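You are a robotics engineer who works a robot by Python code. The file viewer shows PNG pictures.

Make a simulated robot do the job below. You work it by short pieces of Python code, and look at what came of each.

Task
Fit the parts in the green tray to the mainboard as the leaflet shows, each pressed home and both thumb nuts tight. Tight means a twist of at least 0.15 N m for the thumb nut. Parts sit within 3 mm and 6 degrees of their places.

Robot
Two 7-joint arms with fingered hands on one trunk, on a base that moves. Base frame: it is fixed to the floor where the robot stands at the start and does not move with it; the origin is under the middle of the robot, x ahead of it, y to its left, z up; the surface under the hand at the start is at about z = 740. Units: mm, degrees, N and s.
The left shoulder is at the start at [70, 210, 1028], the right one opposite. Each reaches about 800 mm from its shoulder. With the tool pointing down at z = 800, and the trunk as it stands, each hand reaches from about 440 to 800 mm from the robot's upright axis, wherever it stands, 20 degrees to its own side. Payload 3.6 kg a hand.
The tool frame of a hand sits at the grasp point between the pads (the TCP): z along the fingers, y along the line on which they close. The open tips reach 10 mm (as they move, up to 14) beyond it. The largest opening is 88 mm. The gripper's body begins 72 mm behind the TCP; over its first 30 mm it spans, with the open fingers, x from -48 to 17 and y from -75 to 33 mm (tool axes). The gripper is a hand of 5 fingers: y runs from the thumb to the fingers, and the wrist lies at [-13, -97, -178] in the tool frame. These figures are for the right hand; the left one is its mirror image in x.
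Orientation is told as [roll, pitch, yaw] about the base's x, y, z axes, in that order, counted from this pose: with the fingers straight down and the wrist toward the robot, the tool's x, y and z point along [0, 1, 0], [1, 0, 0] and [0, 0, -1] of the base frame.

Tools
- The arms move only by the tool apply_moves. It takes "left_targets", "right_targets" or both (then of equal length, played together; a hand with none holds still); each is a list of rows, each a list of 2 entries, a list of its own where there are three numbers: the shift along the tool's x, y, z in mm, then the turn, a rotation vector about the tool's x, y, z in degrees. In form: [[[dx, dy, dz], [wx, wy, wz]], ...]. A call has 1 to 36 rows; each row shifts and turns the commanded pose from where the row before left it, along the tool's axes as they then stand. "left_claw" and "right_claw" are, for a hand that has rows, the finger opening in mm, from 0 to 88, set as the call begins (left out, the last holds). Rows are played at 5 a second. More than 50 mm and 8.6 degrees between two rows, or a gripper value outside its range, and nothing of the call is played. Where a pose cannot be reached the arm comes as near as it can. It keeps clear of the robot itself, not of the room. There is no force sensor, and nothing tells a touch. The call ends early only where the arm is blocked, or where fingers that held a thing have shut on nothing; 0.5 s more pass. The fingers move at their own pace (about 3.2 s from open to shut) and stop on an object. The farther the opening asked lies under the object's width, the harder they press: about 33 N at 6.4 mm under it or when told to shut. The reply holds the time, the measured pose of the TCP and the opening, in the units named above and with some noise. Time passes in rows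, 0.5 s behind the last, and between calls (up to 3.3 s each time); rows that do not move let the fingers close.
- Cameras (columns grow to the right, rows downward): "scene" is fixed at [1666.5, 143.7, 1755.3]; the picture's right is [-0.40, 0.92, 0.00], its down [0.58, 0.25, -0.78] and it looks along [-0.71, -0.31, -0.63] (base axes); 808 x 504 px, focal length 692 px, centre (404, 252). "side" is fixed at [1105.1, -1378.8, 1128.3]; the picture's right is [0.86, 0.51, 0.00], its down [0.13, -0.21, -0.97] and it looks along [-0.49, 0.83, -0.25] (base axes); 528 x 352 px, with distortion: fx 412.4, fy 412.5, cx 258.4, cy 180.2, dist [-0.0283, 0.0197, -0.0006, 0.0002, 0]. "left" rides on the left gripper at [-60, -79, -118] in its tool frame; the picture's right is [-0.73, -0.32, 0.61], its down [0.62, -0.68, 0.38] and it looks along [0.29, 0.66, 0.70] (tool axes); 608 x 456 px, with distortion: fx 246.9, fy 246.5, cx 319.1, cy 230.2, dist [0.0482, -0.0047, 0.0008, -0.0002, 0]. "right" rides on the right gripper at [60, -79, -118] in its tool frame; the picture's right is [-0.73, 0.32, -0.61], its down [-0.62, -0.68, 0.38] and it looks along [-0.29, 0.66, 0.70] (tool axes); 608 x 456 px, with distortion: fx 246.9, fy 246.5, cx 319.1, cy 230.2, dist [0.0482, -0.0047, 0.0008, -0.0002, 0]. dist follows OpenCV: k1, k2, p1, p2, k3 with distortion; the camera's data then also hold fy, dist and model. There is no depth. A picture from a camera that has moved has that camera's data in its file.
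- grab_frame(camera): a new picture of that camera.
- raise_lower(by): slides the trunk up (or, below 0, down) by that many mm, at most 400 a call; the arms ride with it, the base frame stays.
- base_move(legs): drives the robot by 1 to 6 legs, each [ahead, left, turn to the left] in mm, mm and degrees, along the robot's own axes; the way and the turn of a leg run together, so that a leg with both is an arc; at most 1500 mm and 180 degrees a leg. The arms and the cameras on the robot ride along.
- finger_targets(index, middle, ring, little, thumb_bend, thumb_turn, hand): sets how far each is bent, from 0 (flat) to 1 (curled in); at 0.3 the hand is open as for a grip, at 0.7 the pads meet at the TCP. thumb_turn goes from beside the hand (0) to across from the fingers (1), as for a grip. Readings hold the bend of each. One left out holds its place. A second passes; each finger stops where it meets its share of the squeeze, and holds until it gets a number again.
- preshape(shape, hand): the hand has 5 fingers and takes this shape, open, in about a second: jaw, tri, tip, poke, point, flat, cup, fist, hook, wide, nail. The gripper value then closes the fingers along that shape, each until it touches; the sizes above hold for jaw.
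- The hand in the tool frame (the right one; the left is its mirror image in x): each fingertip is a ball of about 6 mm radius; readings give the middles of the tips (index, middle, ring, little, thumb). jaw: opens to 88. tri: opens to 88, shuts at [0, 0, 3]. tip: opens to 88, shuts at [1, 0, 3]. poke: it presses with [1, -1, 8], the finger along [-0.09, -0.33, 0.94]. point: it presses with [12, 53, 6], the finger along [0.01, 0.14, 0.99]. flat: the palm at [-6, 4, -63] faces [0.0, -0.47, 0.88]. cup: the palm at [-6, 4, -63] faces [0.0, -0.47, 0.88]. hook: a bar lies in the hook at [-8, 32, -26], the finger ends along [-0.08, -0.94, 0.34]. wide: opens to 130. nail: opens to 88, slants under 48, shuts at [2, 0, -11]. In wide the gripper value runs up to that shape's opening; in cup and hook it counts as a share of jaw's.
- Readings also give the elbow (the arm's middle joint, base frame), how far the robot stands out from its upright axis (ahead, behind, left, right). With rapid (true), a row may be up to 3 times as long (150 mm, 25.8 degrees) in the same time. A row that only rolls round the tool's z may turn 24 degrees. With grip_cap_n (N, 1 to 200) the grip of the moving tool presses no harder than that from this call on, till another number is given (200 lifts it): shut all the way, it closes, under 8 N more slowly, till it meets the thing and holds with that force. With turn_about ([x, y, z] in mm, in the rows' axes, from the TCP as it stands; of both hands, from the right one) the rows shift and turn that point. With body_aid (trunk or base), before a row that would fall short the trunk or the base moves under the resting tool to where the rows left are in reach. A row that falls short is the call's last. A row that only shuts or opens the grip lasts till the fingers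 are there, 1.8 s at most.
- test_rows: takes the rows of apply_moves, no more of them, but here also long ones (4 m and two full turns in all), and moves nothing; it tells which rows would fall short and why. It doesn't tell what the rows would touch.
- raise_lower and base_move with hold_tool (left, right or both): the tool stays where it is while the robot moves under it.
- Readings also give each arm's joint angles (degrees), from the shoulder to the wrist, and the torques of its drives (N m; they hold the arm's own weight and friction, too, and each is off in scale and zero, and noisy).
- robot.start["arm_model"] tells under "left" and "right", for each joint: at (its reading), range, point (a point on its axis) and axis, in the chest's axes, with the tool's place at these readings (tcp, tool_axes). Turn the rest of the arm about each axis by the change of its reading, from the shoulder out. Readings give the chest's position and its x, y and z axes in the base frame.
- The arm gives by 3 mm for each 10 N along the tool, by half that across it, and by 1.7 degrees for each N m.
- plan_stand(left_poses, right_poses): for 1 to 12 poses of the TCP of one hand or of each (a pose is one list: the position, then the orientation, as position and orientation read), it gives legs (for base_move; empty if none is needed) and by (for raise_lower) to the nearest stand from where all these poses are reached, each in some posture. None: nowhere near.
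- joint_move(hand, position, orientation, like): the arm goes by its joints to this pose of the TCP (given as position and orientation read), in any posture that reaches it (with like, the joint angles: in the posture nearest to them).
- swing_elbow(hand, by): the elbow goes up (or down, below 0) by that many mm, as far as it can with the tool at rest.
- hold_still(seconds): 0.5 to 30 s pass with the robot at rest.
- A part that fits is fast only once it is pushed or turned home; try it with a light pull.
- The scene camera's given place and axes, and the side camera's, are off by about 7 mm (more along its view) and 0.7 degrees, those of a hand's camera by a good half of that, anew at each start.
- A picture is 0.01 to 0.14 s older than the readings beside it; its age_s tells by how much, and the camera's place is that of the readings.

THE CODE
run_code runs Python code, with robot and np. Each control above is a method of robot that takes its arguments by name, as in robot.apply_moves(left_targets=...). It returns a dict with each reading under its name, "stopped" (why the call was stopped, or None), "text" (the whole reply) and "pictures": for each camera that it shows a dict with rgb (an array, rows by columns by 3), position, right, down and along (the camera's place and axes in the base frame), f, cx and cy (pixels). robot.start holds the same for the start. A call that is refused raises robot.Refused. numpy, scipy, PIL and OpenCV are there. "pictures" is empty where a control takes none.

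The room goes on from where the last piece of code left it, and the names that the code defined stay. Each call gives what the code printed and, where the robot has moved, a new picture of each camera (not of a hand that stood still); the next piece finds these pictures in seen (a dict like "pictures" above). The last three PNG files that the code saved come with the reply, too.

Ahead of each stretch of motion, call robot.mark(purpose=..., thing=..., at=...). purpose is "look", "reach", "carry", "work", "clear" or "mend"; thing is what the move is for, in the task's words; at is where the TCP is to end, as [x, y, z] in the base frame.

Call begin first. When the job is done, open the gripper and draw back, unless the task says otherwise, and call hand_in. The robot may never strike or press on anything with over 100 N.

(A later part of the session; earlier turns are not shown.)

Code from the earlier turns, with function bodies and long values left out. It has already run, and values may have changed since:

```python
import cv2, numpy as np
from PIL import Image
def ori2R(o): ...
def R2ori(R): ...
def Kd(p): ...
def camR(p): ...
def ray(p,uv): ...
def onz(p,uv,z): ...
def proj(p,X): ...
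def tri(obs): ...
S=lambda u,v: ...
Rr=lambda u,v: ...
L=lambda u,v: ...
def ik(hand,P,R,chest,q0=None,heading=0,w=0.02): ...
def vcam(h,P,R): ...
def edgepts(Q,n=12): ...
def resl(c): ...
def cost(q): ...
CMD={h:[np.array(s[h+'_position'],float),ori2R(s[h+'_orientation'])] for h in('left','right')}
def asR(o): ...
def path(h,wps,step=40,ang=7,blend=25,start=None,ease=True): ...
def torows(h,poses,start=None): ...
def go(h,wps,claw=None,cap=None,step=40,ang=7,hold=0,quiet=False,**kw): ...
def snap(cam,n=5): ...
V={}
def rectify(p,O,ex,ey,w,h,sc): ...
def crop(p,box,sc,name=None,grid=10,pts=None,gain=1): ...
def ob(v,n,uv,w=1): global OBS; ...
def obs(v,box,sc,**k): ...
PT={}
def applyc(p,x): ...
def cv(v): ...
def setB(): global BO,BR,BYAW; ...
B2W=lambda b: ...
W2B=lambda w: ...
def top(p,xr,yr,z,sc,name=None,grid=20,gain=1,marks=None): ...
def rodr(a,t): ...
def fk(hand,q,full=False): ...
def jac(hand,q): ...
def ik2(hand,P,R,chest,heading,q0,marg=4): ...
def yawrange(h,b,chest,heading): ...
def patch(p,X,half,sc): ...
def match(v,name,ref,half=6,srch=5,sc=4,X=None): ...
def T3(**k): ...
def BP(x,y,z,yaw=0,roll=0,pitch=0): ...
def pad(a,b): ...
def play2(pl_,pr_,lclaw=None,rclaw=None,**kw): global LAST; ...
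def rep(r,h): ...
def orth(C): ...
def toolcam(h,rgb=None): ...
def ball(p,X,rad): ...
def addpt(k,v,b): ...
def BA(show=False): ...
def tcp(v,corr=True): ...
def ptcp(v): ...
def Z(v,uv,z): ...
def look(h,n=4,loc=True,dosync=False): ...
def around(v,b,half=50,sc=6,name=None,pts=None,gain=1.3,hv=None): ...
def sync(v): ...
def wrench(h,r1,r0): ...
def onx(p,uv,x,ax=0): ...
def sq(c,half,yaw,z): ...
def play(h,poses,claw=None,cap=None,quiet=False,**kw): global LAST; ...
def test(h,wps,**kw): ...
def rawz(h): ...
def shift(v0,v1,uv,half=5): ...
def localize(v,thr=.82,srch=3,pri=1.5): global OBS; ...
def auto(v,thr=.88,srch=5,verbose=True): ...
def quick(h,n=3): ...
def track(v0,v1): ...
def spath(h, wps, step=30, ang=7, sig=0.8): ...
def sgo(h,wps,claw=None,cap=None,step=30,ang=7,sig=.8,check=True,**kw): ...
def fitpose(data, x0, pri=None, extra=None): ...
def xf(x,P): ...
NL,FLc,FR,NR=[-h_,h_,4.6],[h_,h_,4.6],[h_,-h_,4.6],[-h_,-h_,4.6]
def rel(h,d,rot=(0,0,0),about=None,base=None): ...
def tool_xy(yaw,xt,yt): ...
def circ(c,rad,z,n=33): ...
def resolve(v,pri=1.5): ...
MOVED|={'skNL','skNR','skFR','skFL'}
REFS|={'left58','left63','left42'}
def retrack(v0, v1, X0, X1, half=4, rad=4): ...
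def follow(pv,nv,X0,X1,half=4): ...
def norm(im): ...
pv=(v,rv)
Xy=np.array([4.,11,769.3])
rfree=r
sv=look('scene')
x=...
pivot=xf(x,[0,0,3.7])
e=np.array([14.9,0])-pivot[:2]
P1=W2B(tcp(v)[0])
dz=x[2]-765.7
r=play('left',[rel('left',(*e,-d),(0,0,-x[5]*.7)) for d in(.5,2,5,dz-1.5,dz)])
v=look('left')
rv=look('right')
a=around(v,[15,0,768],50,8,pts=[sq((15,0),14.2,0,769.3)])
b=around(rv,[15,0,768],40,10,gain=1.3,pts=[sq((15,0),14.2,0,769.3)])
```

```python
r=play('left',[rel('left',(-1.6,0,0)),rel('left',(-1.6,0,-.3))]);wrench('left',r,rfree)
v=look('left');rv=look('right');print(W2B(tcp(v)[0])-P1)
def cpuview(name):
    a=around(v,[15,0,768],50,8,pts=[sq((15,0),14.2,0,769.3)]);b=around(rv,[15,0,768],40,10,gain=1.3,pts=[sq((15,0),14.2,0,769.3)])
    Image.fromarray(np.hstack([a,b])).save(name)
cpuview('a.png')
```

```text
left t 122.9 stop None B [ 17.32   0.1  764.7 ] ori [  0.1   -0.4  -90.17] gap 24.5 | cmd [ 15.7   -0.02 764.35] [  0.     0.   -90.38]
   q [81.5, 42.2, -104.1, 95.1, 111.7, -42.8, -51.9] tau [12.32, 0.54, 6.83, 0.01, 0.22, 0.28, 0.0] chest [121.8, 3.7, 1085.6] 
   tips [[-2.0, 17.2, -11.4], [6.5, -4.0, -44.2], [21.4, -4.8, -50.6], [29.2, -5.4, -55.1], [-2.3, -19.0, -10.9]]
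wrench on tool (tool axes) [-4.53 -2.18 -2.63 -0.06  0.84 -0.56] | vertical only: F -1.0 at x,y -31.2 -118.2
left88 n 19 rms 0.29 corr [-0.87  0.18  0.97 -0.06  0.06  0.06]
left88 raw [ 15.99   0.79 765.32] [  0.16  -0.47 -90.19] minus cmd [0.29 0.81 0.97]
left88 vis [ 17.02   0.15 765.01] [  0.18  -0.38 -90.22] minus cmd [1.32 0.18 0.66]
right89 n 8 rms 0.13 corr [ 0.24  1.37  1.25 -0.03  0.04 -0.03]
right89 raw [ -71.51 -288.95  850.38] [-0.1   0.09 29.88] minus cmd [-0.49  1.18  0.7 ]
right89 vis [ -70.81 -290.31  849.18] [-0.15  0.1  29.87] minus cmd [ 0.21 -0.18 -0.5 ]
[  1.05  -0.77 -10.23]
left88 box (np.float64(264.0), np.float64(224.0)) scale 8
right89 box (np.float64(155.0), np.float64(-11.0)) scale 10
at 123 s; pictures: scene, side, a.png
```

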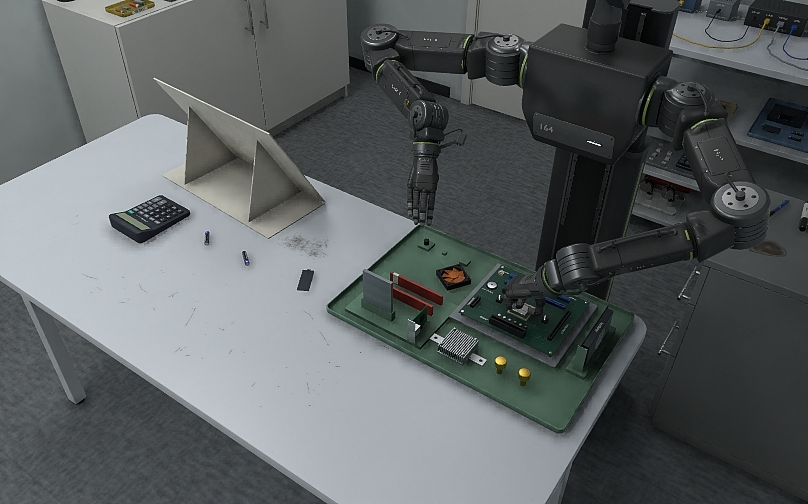

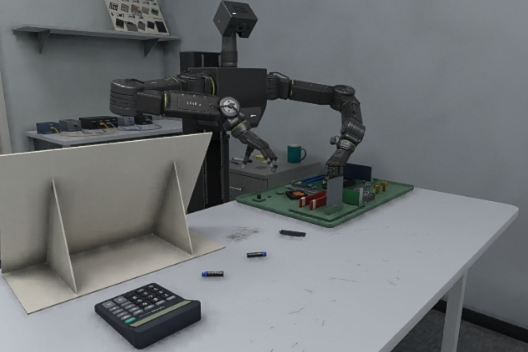

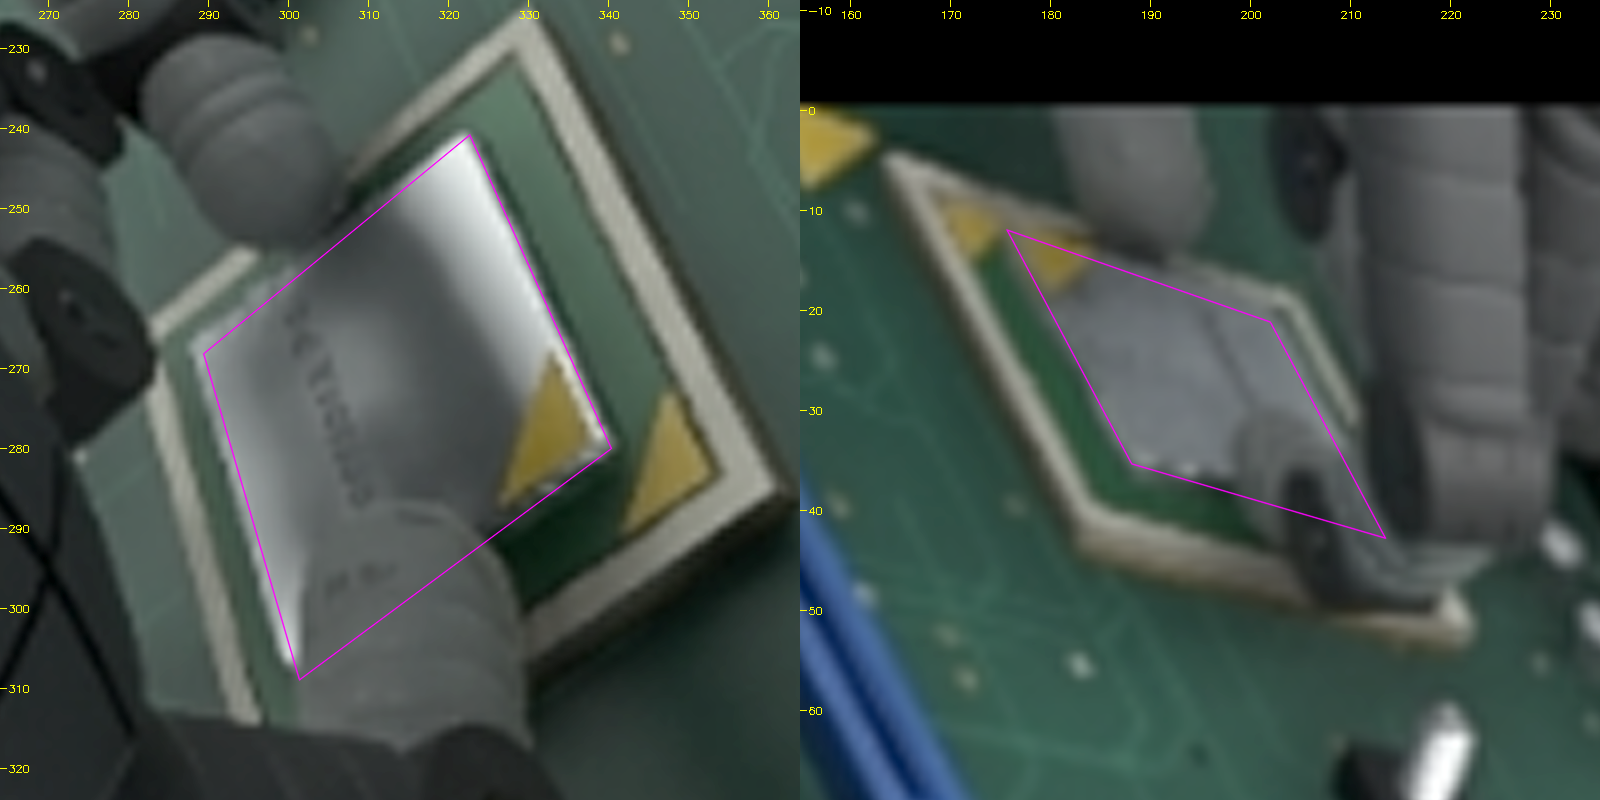

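```python
r=play('left',[CMD['left'],CMD['left'],CMD['left'],rel('left',(0,0,2)),rel('left',(0,0,4.5))],claw=28)
v=look('left');rv=look('right');follow(pv,(v,rv),Xy,Xy,5);cpuview('a.png')
```

```text
left t 124.5 stop None B [ 16.3   -0.84 770.2 ] ori [  0.1   -0.4  -90.17] gap 28.1 | cmd [ 15.7   -0.02 768.85] [  0.     0.   -90.38]
   q [82.0, 42.4, -104.0, 95.7, 111.6, -43.1, -51.3] tau [12.69, 1.17, 6.62, 0.29, 0.18, 0.35, 0.0] chest [121.7, 3.8, 1085.6] 
   tips [[-1.6, 20.5, -9.6], [7.0, -2.8, -39.2], [21.6, -6.1, -46.5], [30.3, -6.2, -53.6], [-2.0, -21.2, -11.0]]
left90 n 19 rms 0.27 corr [ 0.08 -0.37  0.59 -0.    0.01  0.09]
left90 raw [ 16.27   0.66 769.69] [  0.09  -0.36 -90.12] minus cmd [0.57 0.68 0.84]
left90 vis [ 16.18   0.04 769.38] [  0.15  -0.32 -90.18] minus cmd [0.47 0.07 0.53]
right91 n 8 rms 0.12 corr [ 0.24  1.42  1.21 -0.03  0.04 -0.04]
right91 raw [ -71.43 -288.83  850.38] [-0.1   0.09 29.89] minus cmd [-0.41  1.3   0.7 ]
right91 vis [ -70.77 -290.24  849.2 ] [-0.16  0.1  29.88] minus cmd [ 0.25 -0.11 -0.48]
part at [  4.3   11.16 769.15] err 0.6 ncc [0.96, 0.76]
left90 box (np.float64(268.0), np.float64(227.0)) scale 8
right91 box (np.float64(155.0), np.float64(-11.0)) scale 10
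at 125 s; pictures: scene, left, side, a.png
```

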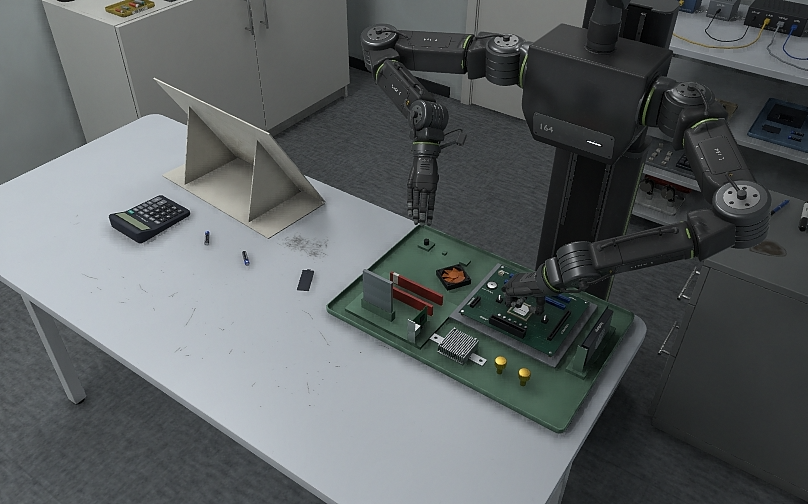

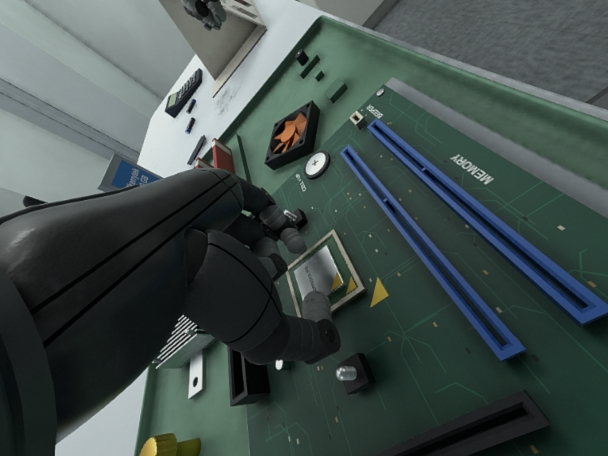

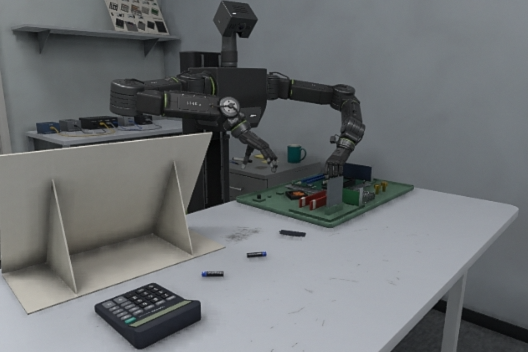

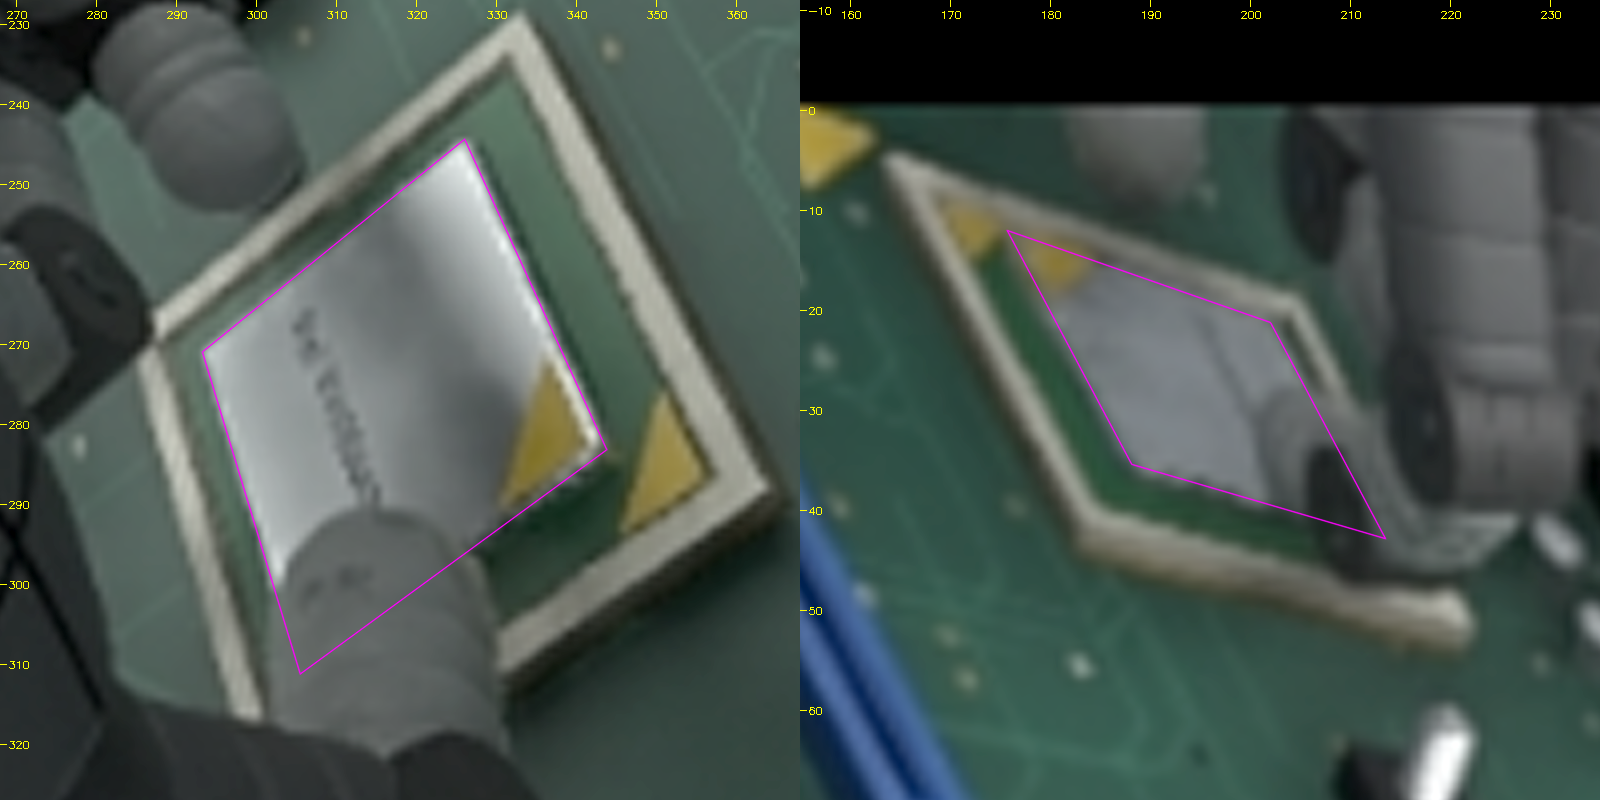

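```python
robot.mark(purpose='work',thing='processor',at=B2W([16,0,764]).tolist())
rfree=r
r=play('left',[rel('left',(.3,0,-d)) for d in(0,0,0,1,3,6,9,11)],claw=13,cap=200);wrench('left',r,rfree)
CMD['left']=list(rel('left',(.5,0,.5),(.15,-.32,.2)))
sync(rv);bp=np.array([-70.4,-290.4]);g=bp+tool_xy(30,0,-1.6)
robot.mark(purpose='reach',thing='beeper',at=B2W([*g,762]).tolist())
r=robot.preshape(shape='tri',hand='right')
r=play2(spath('left',[BP(16,0,800,-90),BP(35,42,815,-90)],step=[12,14]),spath('right',[BP(*g,800,30),BP(*g,781,30)],step=[8,6]),rclaw=24)
v=look('left');rv=look('right')
a=around(rv,[*bp,760],50,8,pts=[circ(bp,6,762.6),circ(bp,6,750.2)]);b=around(v,[*bp,770],25,16,pts=[circ(bp,6,762.6)])
Image.fromarray(np.hstack([a,b])).save('a.png')
```

```text
left t 127.1 stop None B [ 15.67  -0.77 764.5 ] ori [  0.3   -0.5  -90.07] gap 14.2 | cmd [ 16.    -0.02 757.85] [  0.     0.   -90.38]
   q [80.9, 41.9, -103.7, 94.7, 111.5, -42.7, -52.1] tau [8.35, 0.66, 3.1, -1.09, -0.58, -0.09, -0.14] chest [121.0, 2.6, 1086.9] 
   tips [[-2.2, 11.8, -12.2], [7.0, -2.8, -39.2], [21.1, -5.7, -46.1], [30.8, -6.7, -52.5], [-1.3, -12.6, -12.4]]
wrench on tool (tool axes) [ -4.59  -2.01 -12.11  -0.21   0.69  -0.43] | vertical only: F -10.5 at x,y -13.0 0.3
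left t 130.7 stop None B [ 35.43  41.83 815.2 ] ori [ -0.1   -0.7  -90.17] gap 14.3 | cmd [ 35.  42. 815.] [  0.   0. -90.]
   q [84.7, 47.3, -99.5, 93.3, 117.5, -52.0, -57.4] tau [12.12, 1.02, 6.82, -0.46, 0.24, 0.28, -0.02] chest [121.9, 3.4, 1087.6] 
   tips [[-1.8, 13.1, -9.7], [7.0, -2.8, -39.2], [21.1, -5.7, -46.1], [30.8, -6.7, -52.5], [-1.5, -14.2, -11.0]]
right t 130.7 stop None B [ -72.98 -289.76  782.1 ] ori [ 0.    0.1  29.93] gap 22.7 | cmd [ -71.79 -291.2   781.  ] [ 0.  0. 30.]
   q [70.5, 75.0, -98.4, 135.4, 38.8, -46.5, 47.8] tau [6.42, 2.02, 4.53, 2.77, -0.19, 0.29, 0.12] chest [121.9, 3.4, 1087.6] 
   tips [[7.2, 17.8, 3.0], [-6.9, 17.8, 3.4], [-20.5, -5.6, -46.0], [-30.9, -7.2, -51.7], [0.1, -19.6, 2.9]]
left92 n 34 rms 0.24 corr [-0.34 -0.36  1.19  0.04  0.03  0.05]
left92 raw [ 35.97  43.37 815.4 ] [ -0.19  -0.65 -90.13] minus cmd [0.97 1.37 0.4 ]
left92 vis [ 36.24  42.17 814.92] [ -0.19  -0.65 -90.2 ] minus cmd [ 1.24  0.17 -0.08]
right93 n 10 rms 0.17 corr [-1.03 -0.51  0.88 -0.02  0.05  0.04]
right93 raw [ -72.69 -291.06  782.47] [-0.09  0.16 29.96] minus cmd [-0.91  0.14  1.47]
right93 vis [ -72.53 -290.17  781.48] [-0.11  0.13 29.9 ] minus cmd [-0.75  1.03  0.48]
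right93 box (np.float64(241.0), np.float64(229.0)) scale 8
left92 box (np.float64(294.0), np.float64(35.0)) scale 16
at 131 s; pictures: scene, right, left, side, a.png
```

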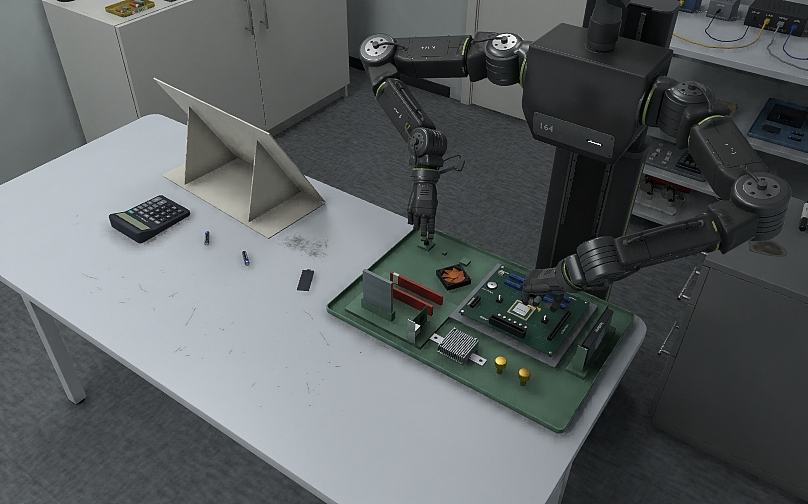

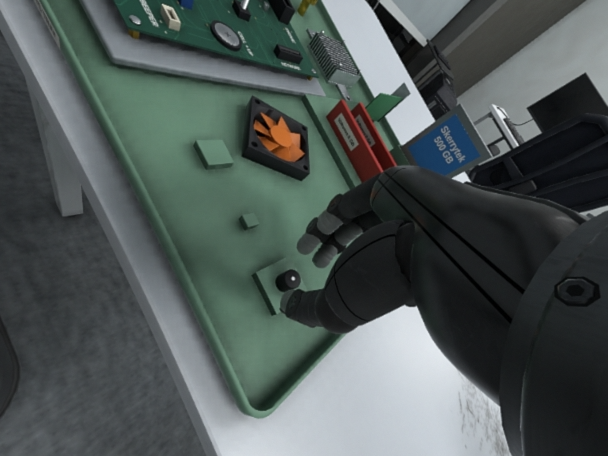

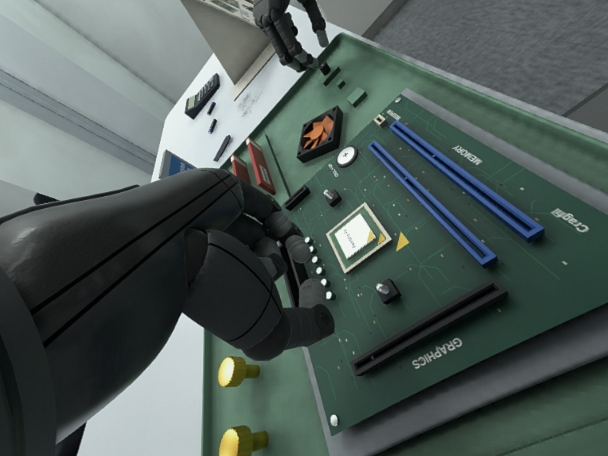

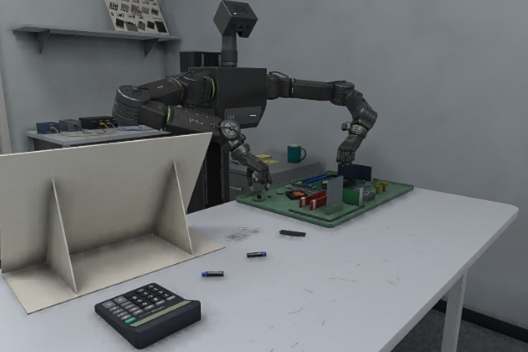

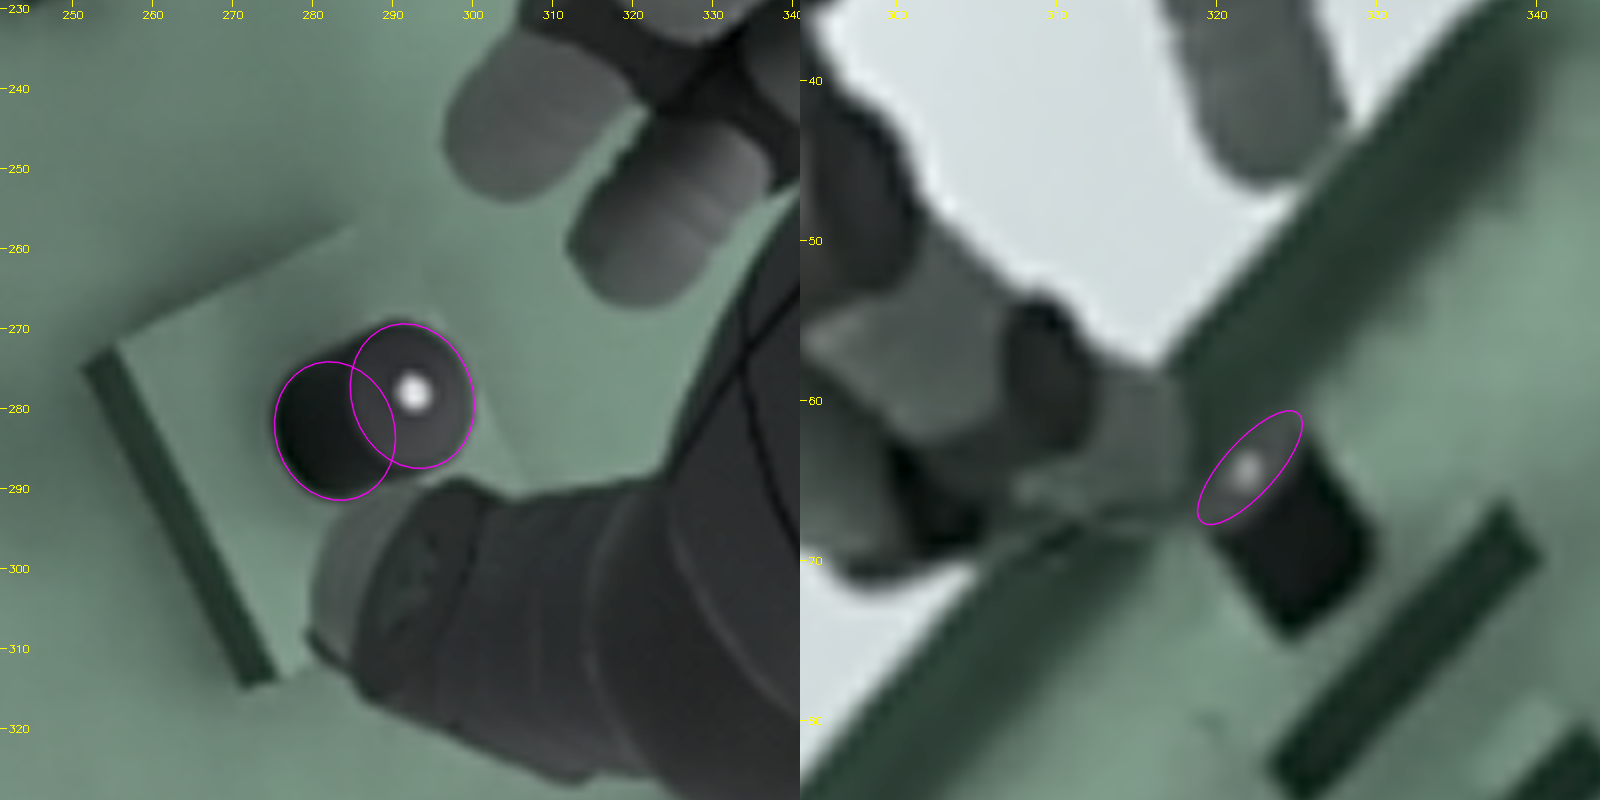

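```python
print(proj(toolcam('right'),np.array(r['right_fingertips'])[[0,1,4]]))
sync(rv);g=bp+tool_xy(30,0,-1.0)
r=go('right',[BP(*g,762.3,30)],step=6)
r=play('right',[CMD['right']]*5,claw=0,cap=10);rfree=r;MOVED.add('beep')
rv=look('right');v=look('left')
a=around(rv,[*bp,760],50,8,pts=[circ(bp,6,762.6),circ(bp,6,750.2)],gain=1.7);b=around(v,[*bp,760],25,16,pts=[circ(bp,6,762.6)],gain=1.7)
Image.fromarray(np.hstack([a,b])).save('a.png')
```

```text
[[305.66 244.78]
 [321.   257.78]
 [291.3  301.33]]
right t 132.0 stop None B [ -72.61 -291.93  762.8 ] ori [ 0.    0.1  29.93] gap 22.7 | cmd [ -71.27 -290.9   762.3 ] [ 0.  0. 30.]
   q [67.7, 73.8, -99.1, 133.1, 35.1, -44.4, 49.1] tau [6.49, 2.28, 4.42, 2.74, -0.2, 0.41, 0.13] chest [122.0, 3.4, 1087.6] 
   tips [[7.2, 17.8, 3.0], [-6.9, 17.8, 3.4], [-20.5, -5.6, -46.0], [-30.9, -7.2, -51.7], [0.1, -19.6, 2.9]]
right t 134.0 stop None B [ -72.51 -291.91  762.8 ] ori [ 0.    0.1  29.93] gap 7.3 | cmd [ -71.27 -290.9   762.3 ] [ 0.  0. 30.]
   q [67.7, 73.8, -99.1, 133.1, 35.1, -44.4, 49.2] tau [7.07, 2.72, 4.52, 2.9, -0.07, 0.36, 0.1] chest [122.0, 3.4, 1087.6] 
   tips [[7.9, 8.6, 2.7], [-6.9, 8.6, 2.5], [-21.2, -6.1, -53.3], [-30.0, -7.3, -58.0], [-0.4, -7.6, 2.2]]
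right94 few points 0
right94 raw [ -70.61 -291.42  763.27] [-0.08  0.08 29.98] minus cmd [ 0.66 -0.52  0.97]
right94 vis [ -70.61 -291.42  763.27] [-0.08  0.08 29.98] minus cmd [ 0.66 -0.52  0.97]
left95 n 33 rms 0.23 corr [-0.33 -0.4   1.17  0.03  0.03  0.04]
left95 raw [ 36.09  43.42 815.19] [ -0.19  -0.65 -90.12] minus cmd [1.09 1.42 0.19]
left95 vis [ 36.34  42.23 814.74] [ -0.19  -0.64 -90.18] minus cmd [ 1.34  0.23 -0.26]
right94 box (np.float64(253.0), np.float64(222.0)) scale 8
left95 box (np.float64(298.0), np.float64(40.0)) scale 16
at 134 s; pictures: scene, right, side, a.png
```

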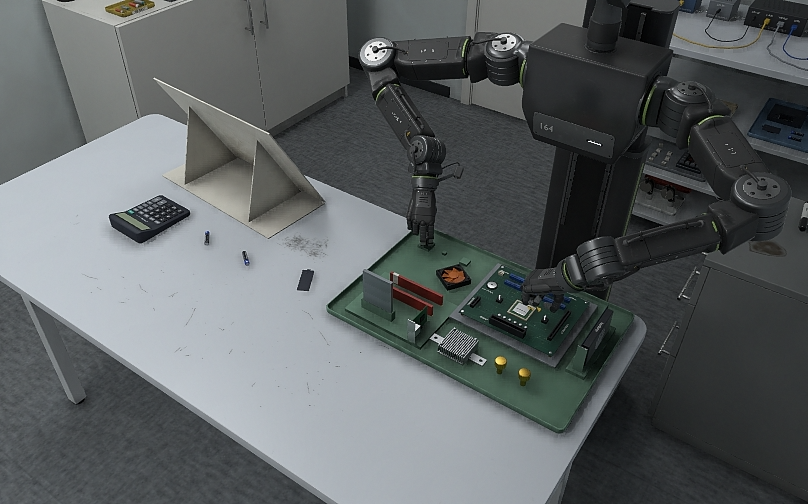

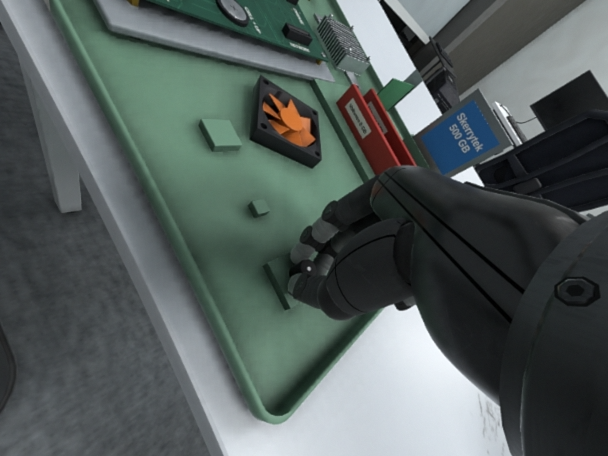

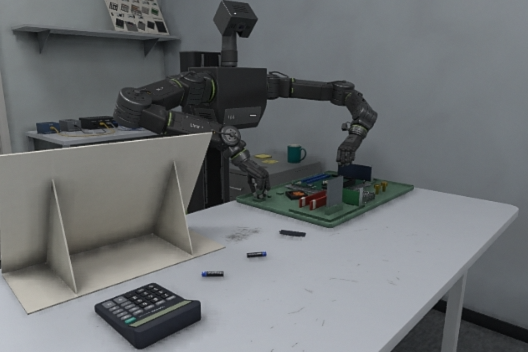

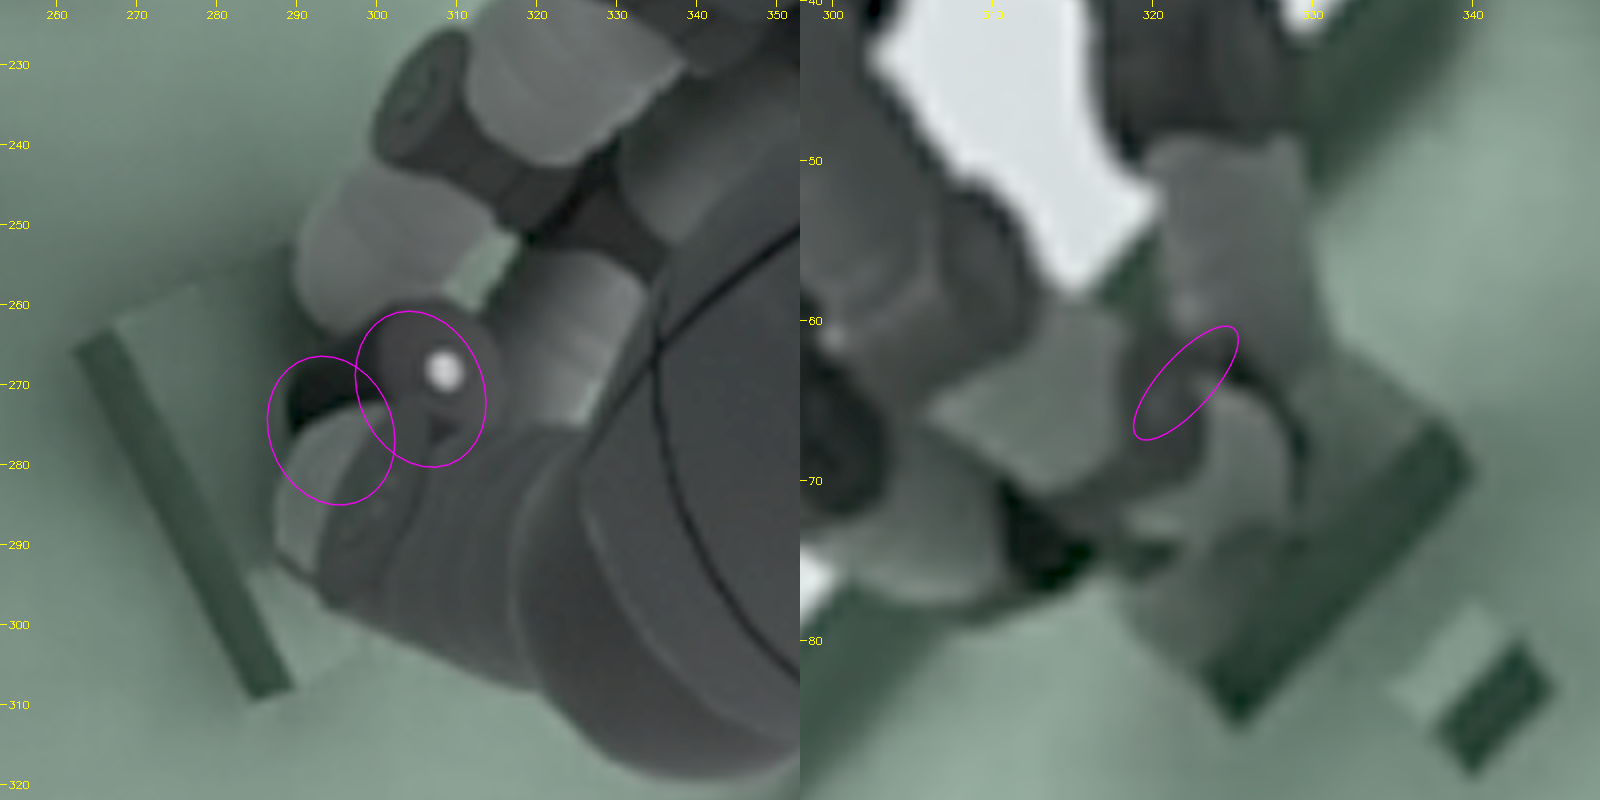

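```python
def newpt(k,b,ref,others,half=5,thr=.8):
    addpt(k,ref,b);O=[(cv(ref),proj(cv(ref),PT[k]))]
    for w in others:
        m=match(w,k,ref,half=half,srch=3)
        if m and m[1]>thr:ob(w,k,m[0],.7);O.append((cv(w),m[0]))
    return O
REFS|={'right93'}
rg0=rv
for k,u,z in[('pA',(255.6,271.6),750.2),('pB',(275.8,313.6),750.2)]:
    PT[k]=onz(cv('right93'),u,z);ob('right93',k,u);print(W2B(PT[k]))
a=crop(V['right93'],(185,90,315,240),6);b=crop(V[rg0],(195,70,325,220),6);Image.fromarray(np.hstack([a,b])).save('b.png')
robot.mark(purpose='carry',thing='beeper',at=B2W([-63,-91,781]).tolist())
r=play('right',[rel('right',(0,0,d)) for d in(2,6,12,18)]);wrench('right',r,rfree)
w=quick('right');KP=dict(dot=(308,268),bot=(291,270),idx=(294,258),th=(291,280));print({k:np.array(shift(rg0,w,u,4)) for k,u in KP.items()})
Image.fromarray(np.hstack([crop(V[a],(273,240,333,300),13,gain=1.8) for a in(rg0,w)])).save('a.png')
```

```text
[ -85.03 -275.12  750.2 ]
[ -85.54 -305.07  750.2 ]
right t 135.3 stop None B [ -72.94 -293.23  780.3 ] ori [ 0.    0.1  29.93] gap 7.3 | cmd [ -71.27 -290.9   780.3 ] [ 0.  0. 30.]
   q [69.8, 75.3, -97.8, 135.1, 38.9, -46.1, 47.3] tau [7.3, 3.0, 4.73, 2.92, -0.04, 0.29, 0.05] chest [122.0, 3.4, 1087.6] 
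   tips [[7.4, 9.4, 3.3], [-6.9, 8.6, 2.5], [-21.0, -4.6, -53.8], [-31.2, -5.2, -58.1], [-0.4, -7.6, 2.2]]
wrench on tool (tool axes) [ 0.77  0.58  1.45 -0.15 -0.1   0.11] | vertical only: F 1.1 at x,y -53.1 -179.1
{'dot': array([0.3 , 0.4 , 0.99]), 'bot': array([0.  , 0.5 , 0.96]), 'idx': array([ 3.2 , -1.7 ,  0.81]), 'th': array([ 3. , -2.8,  0.6])}
at 135 s; pictures: scene, right, side, b.png, a.png
```

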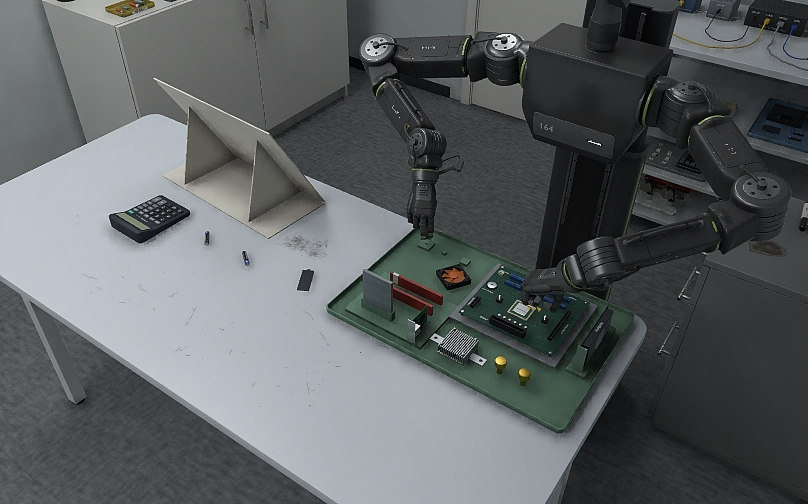

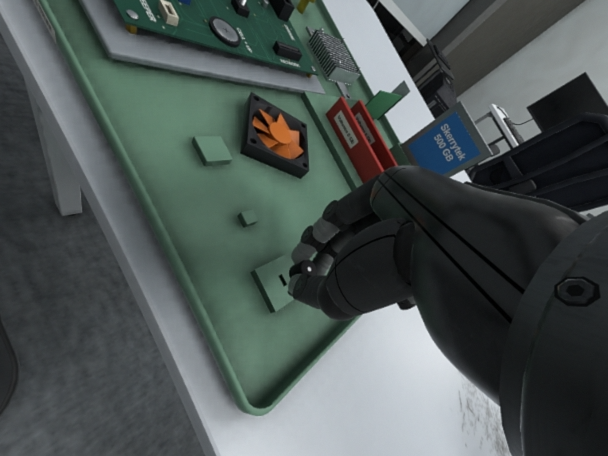

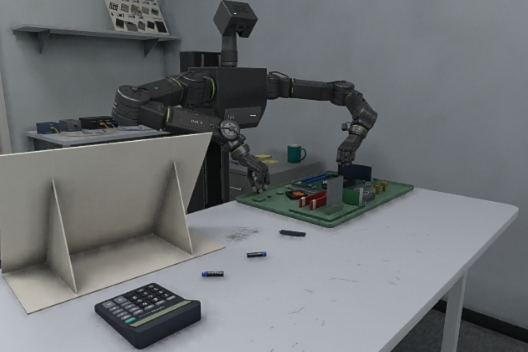

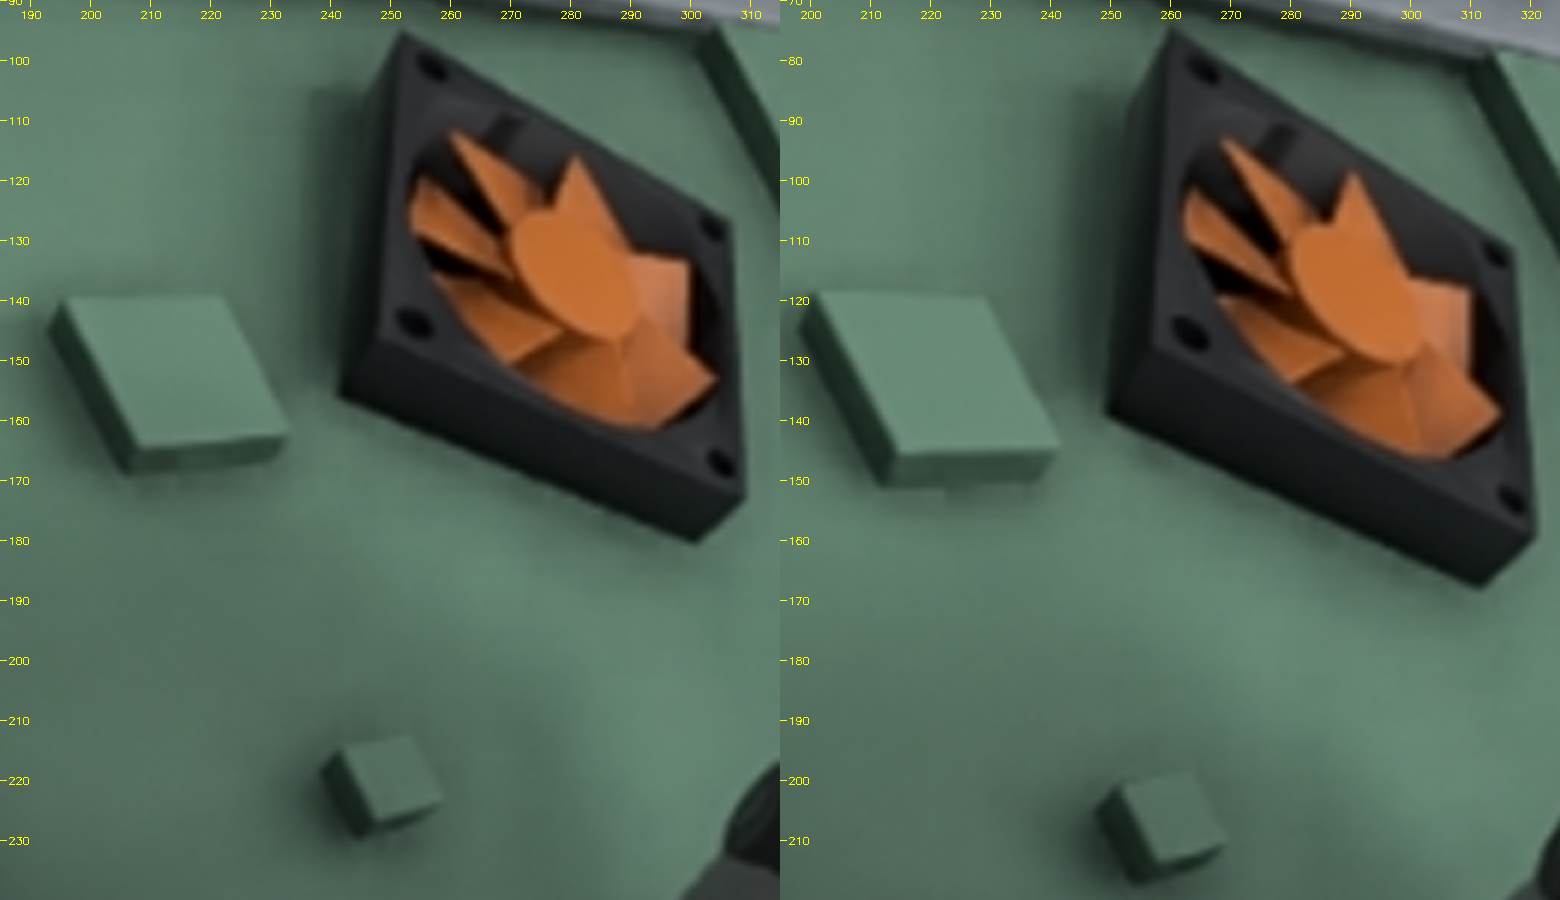

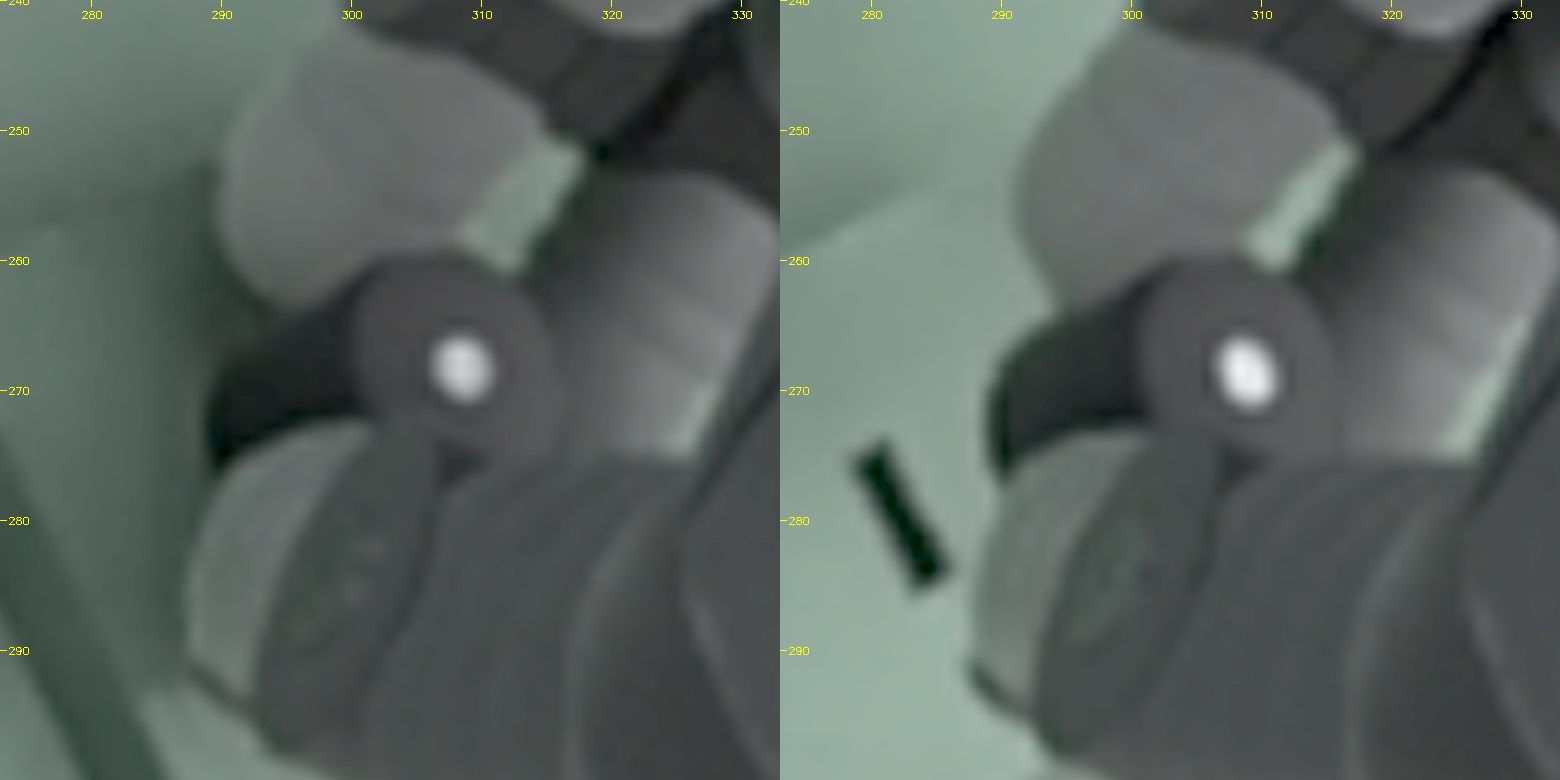

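```python
vl=look('left'); vr=quick('right')
print(vl,vr)
from PIL import Image
Image.fromarray(V[vl]['rgb']).resize((1216,912),Image.LANCZOS).save('l.png')
Image.fromarray(V[vr]['rgb']).resize((1216,912),Image.LANCZOS).save('r.png')
s=robot.grab_frame(camera='scene')['pictures']['scene']
Image.fromarray(s['rgb']).resize((1616,1008),Image.LANCZOS).save('s.png')
print(V[vl].keys())
```

```text
left97 n 33 rms 0.23 corr [-0.35 -0.44  1.23  0.03  0.03  0.05]
left97 raw [ 36.06  43.52 815.19] [ -0.2   -0.65 -90.12] minus cmd [1.06 1.52 0.19]
left97 vis [ 36.31  42.25 814.71] [ -0.2   -0.64 -90.18] minus cmd [ 1.31  0.25 -0.29]
left97 right98
dict_keys(['position', 'right', 'down', 'along', 'f', 'cx', 'cy', 'fy', 'dist', 'model', 'age_s', 'rgb', 'cam', 'rd', 'tips'])
at 135 s; pictures: l.png, r.png, s.png
```

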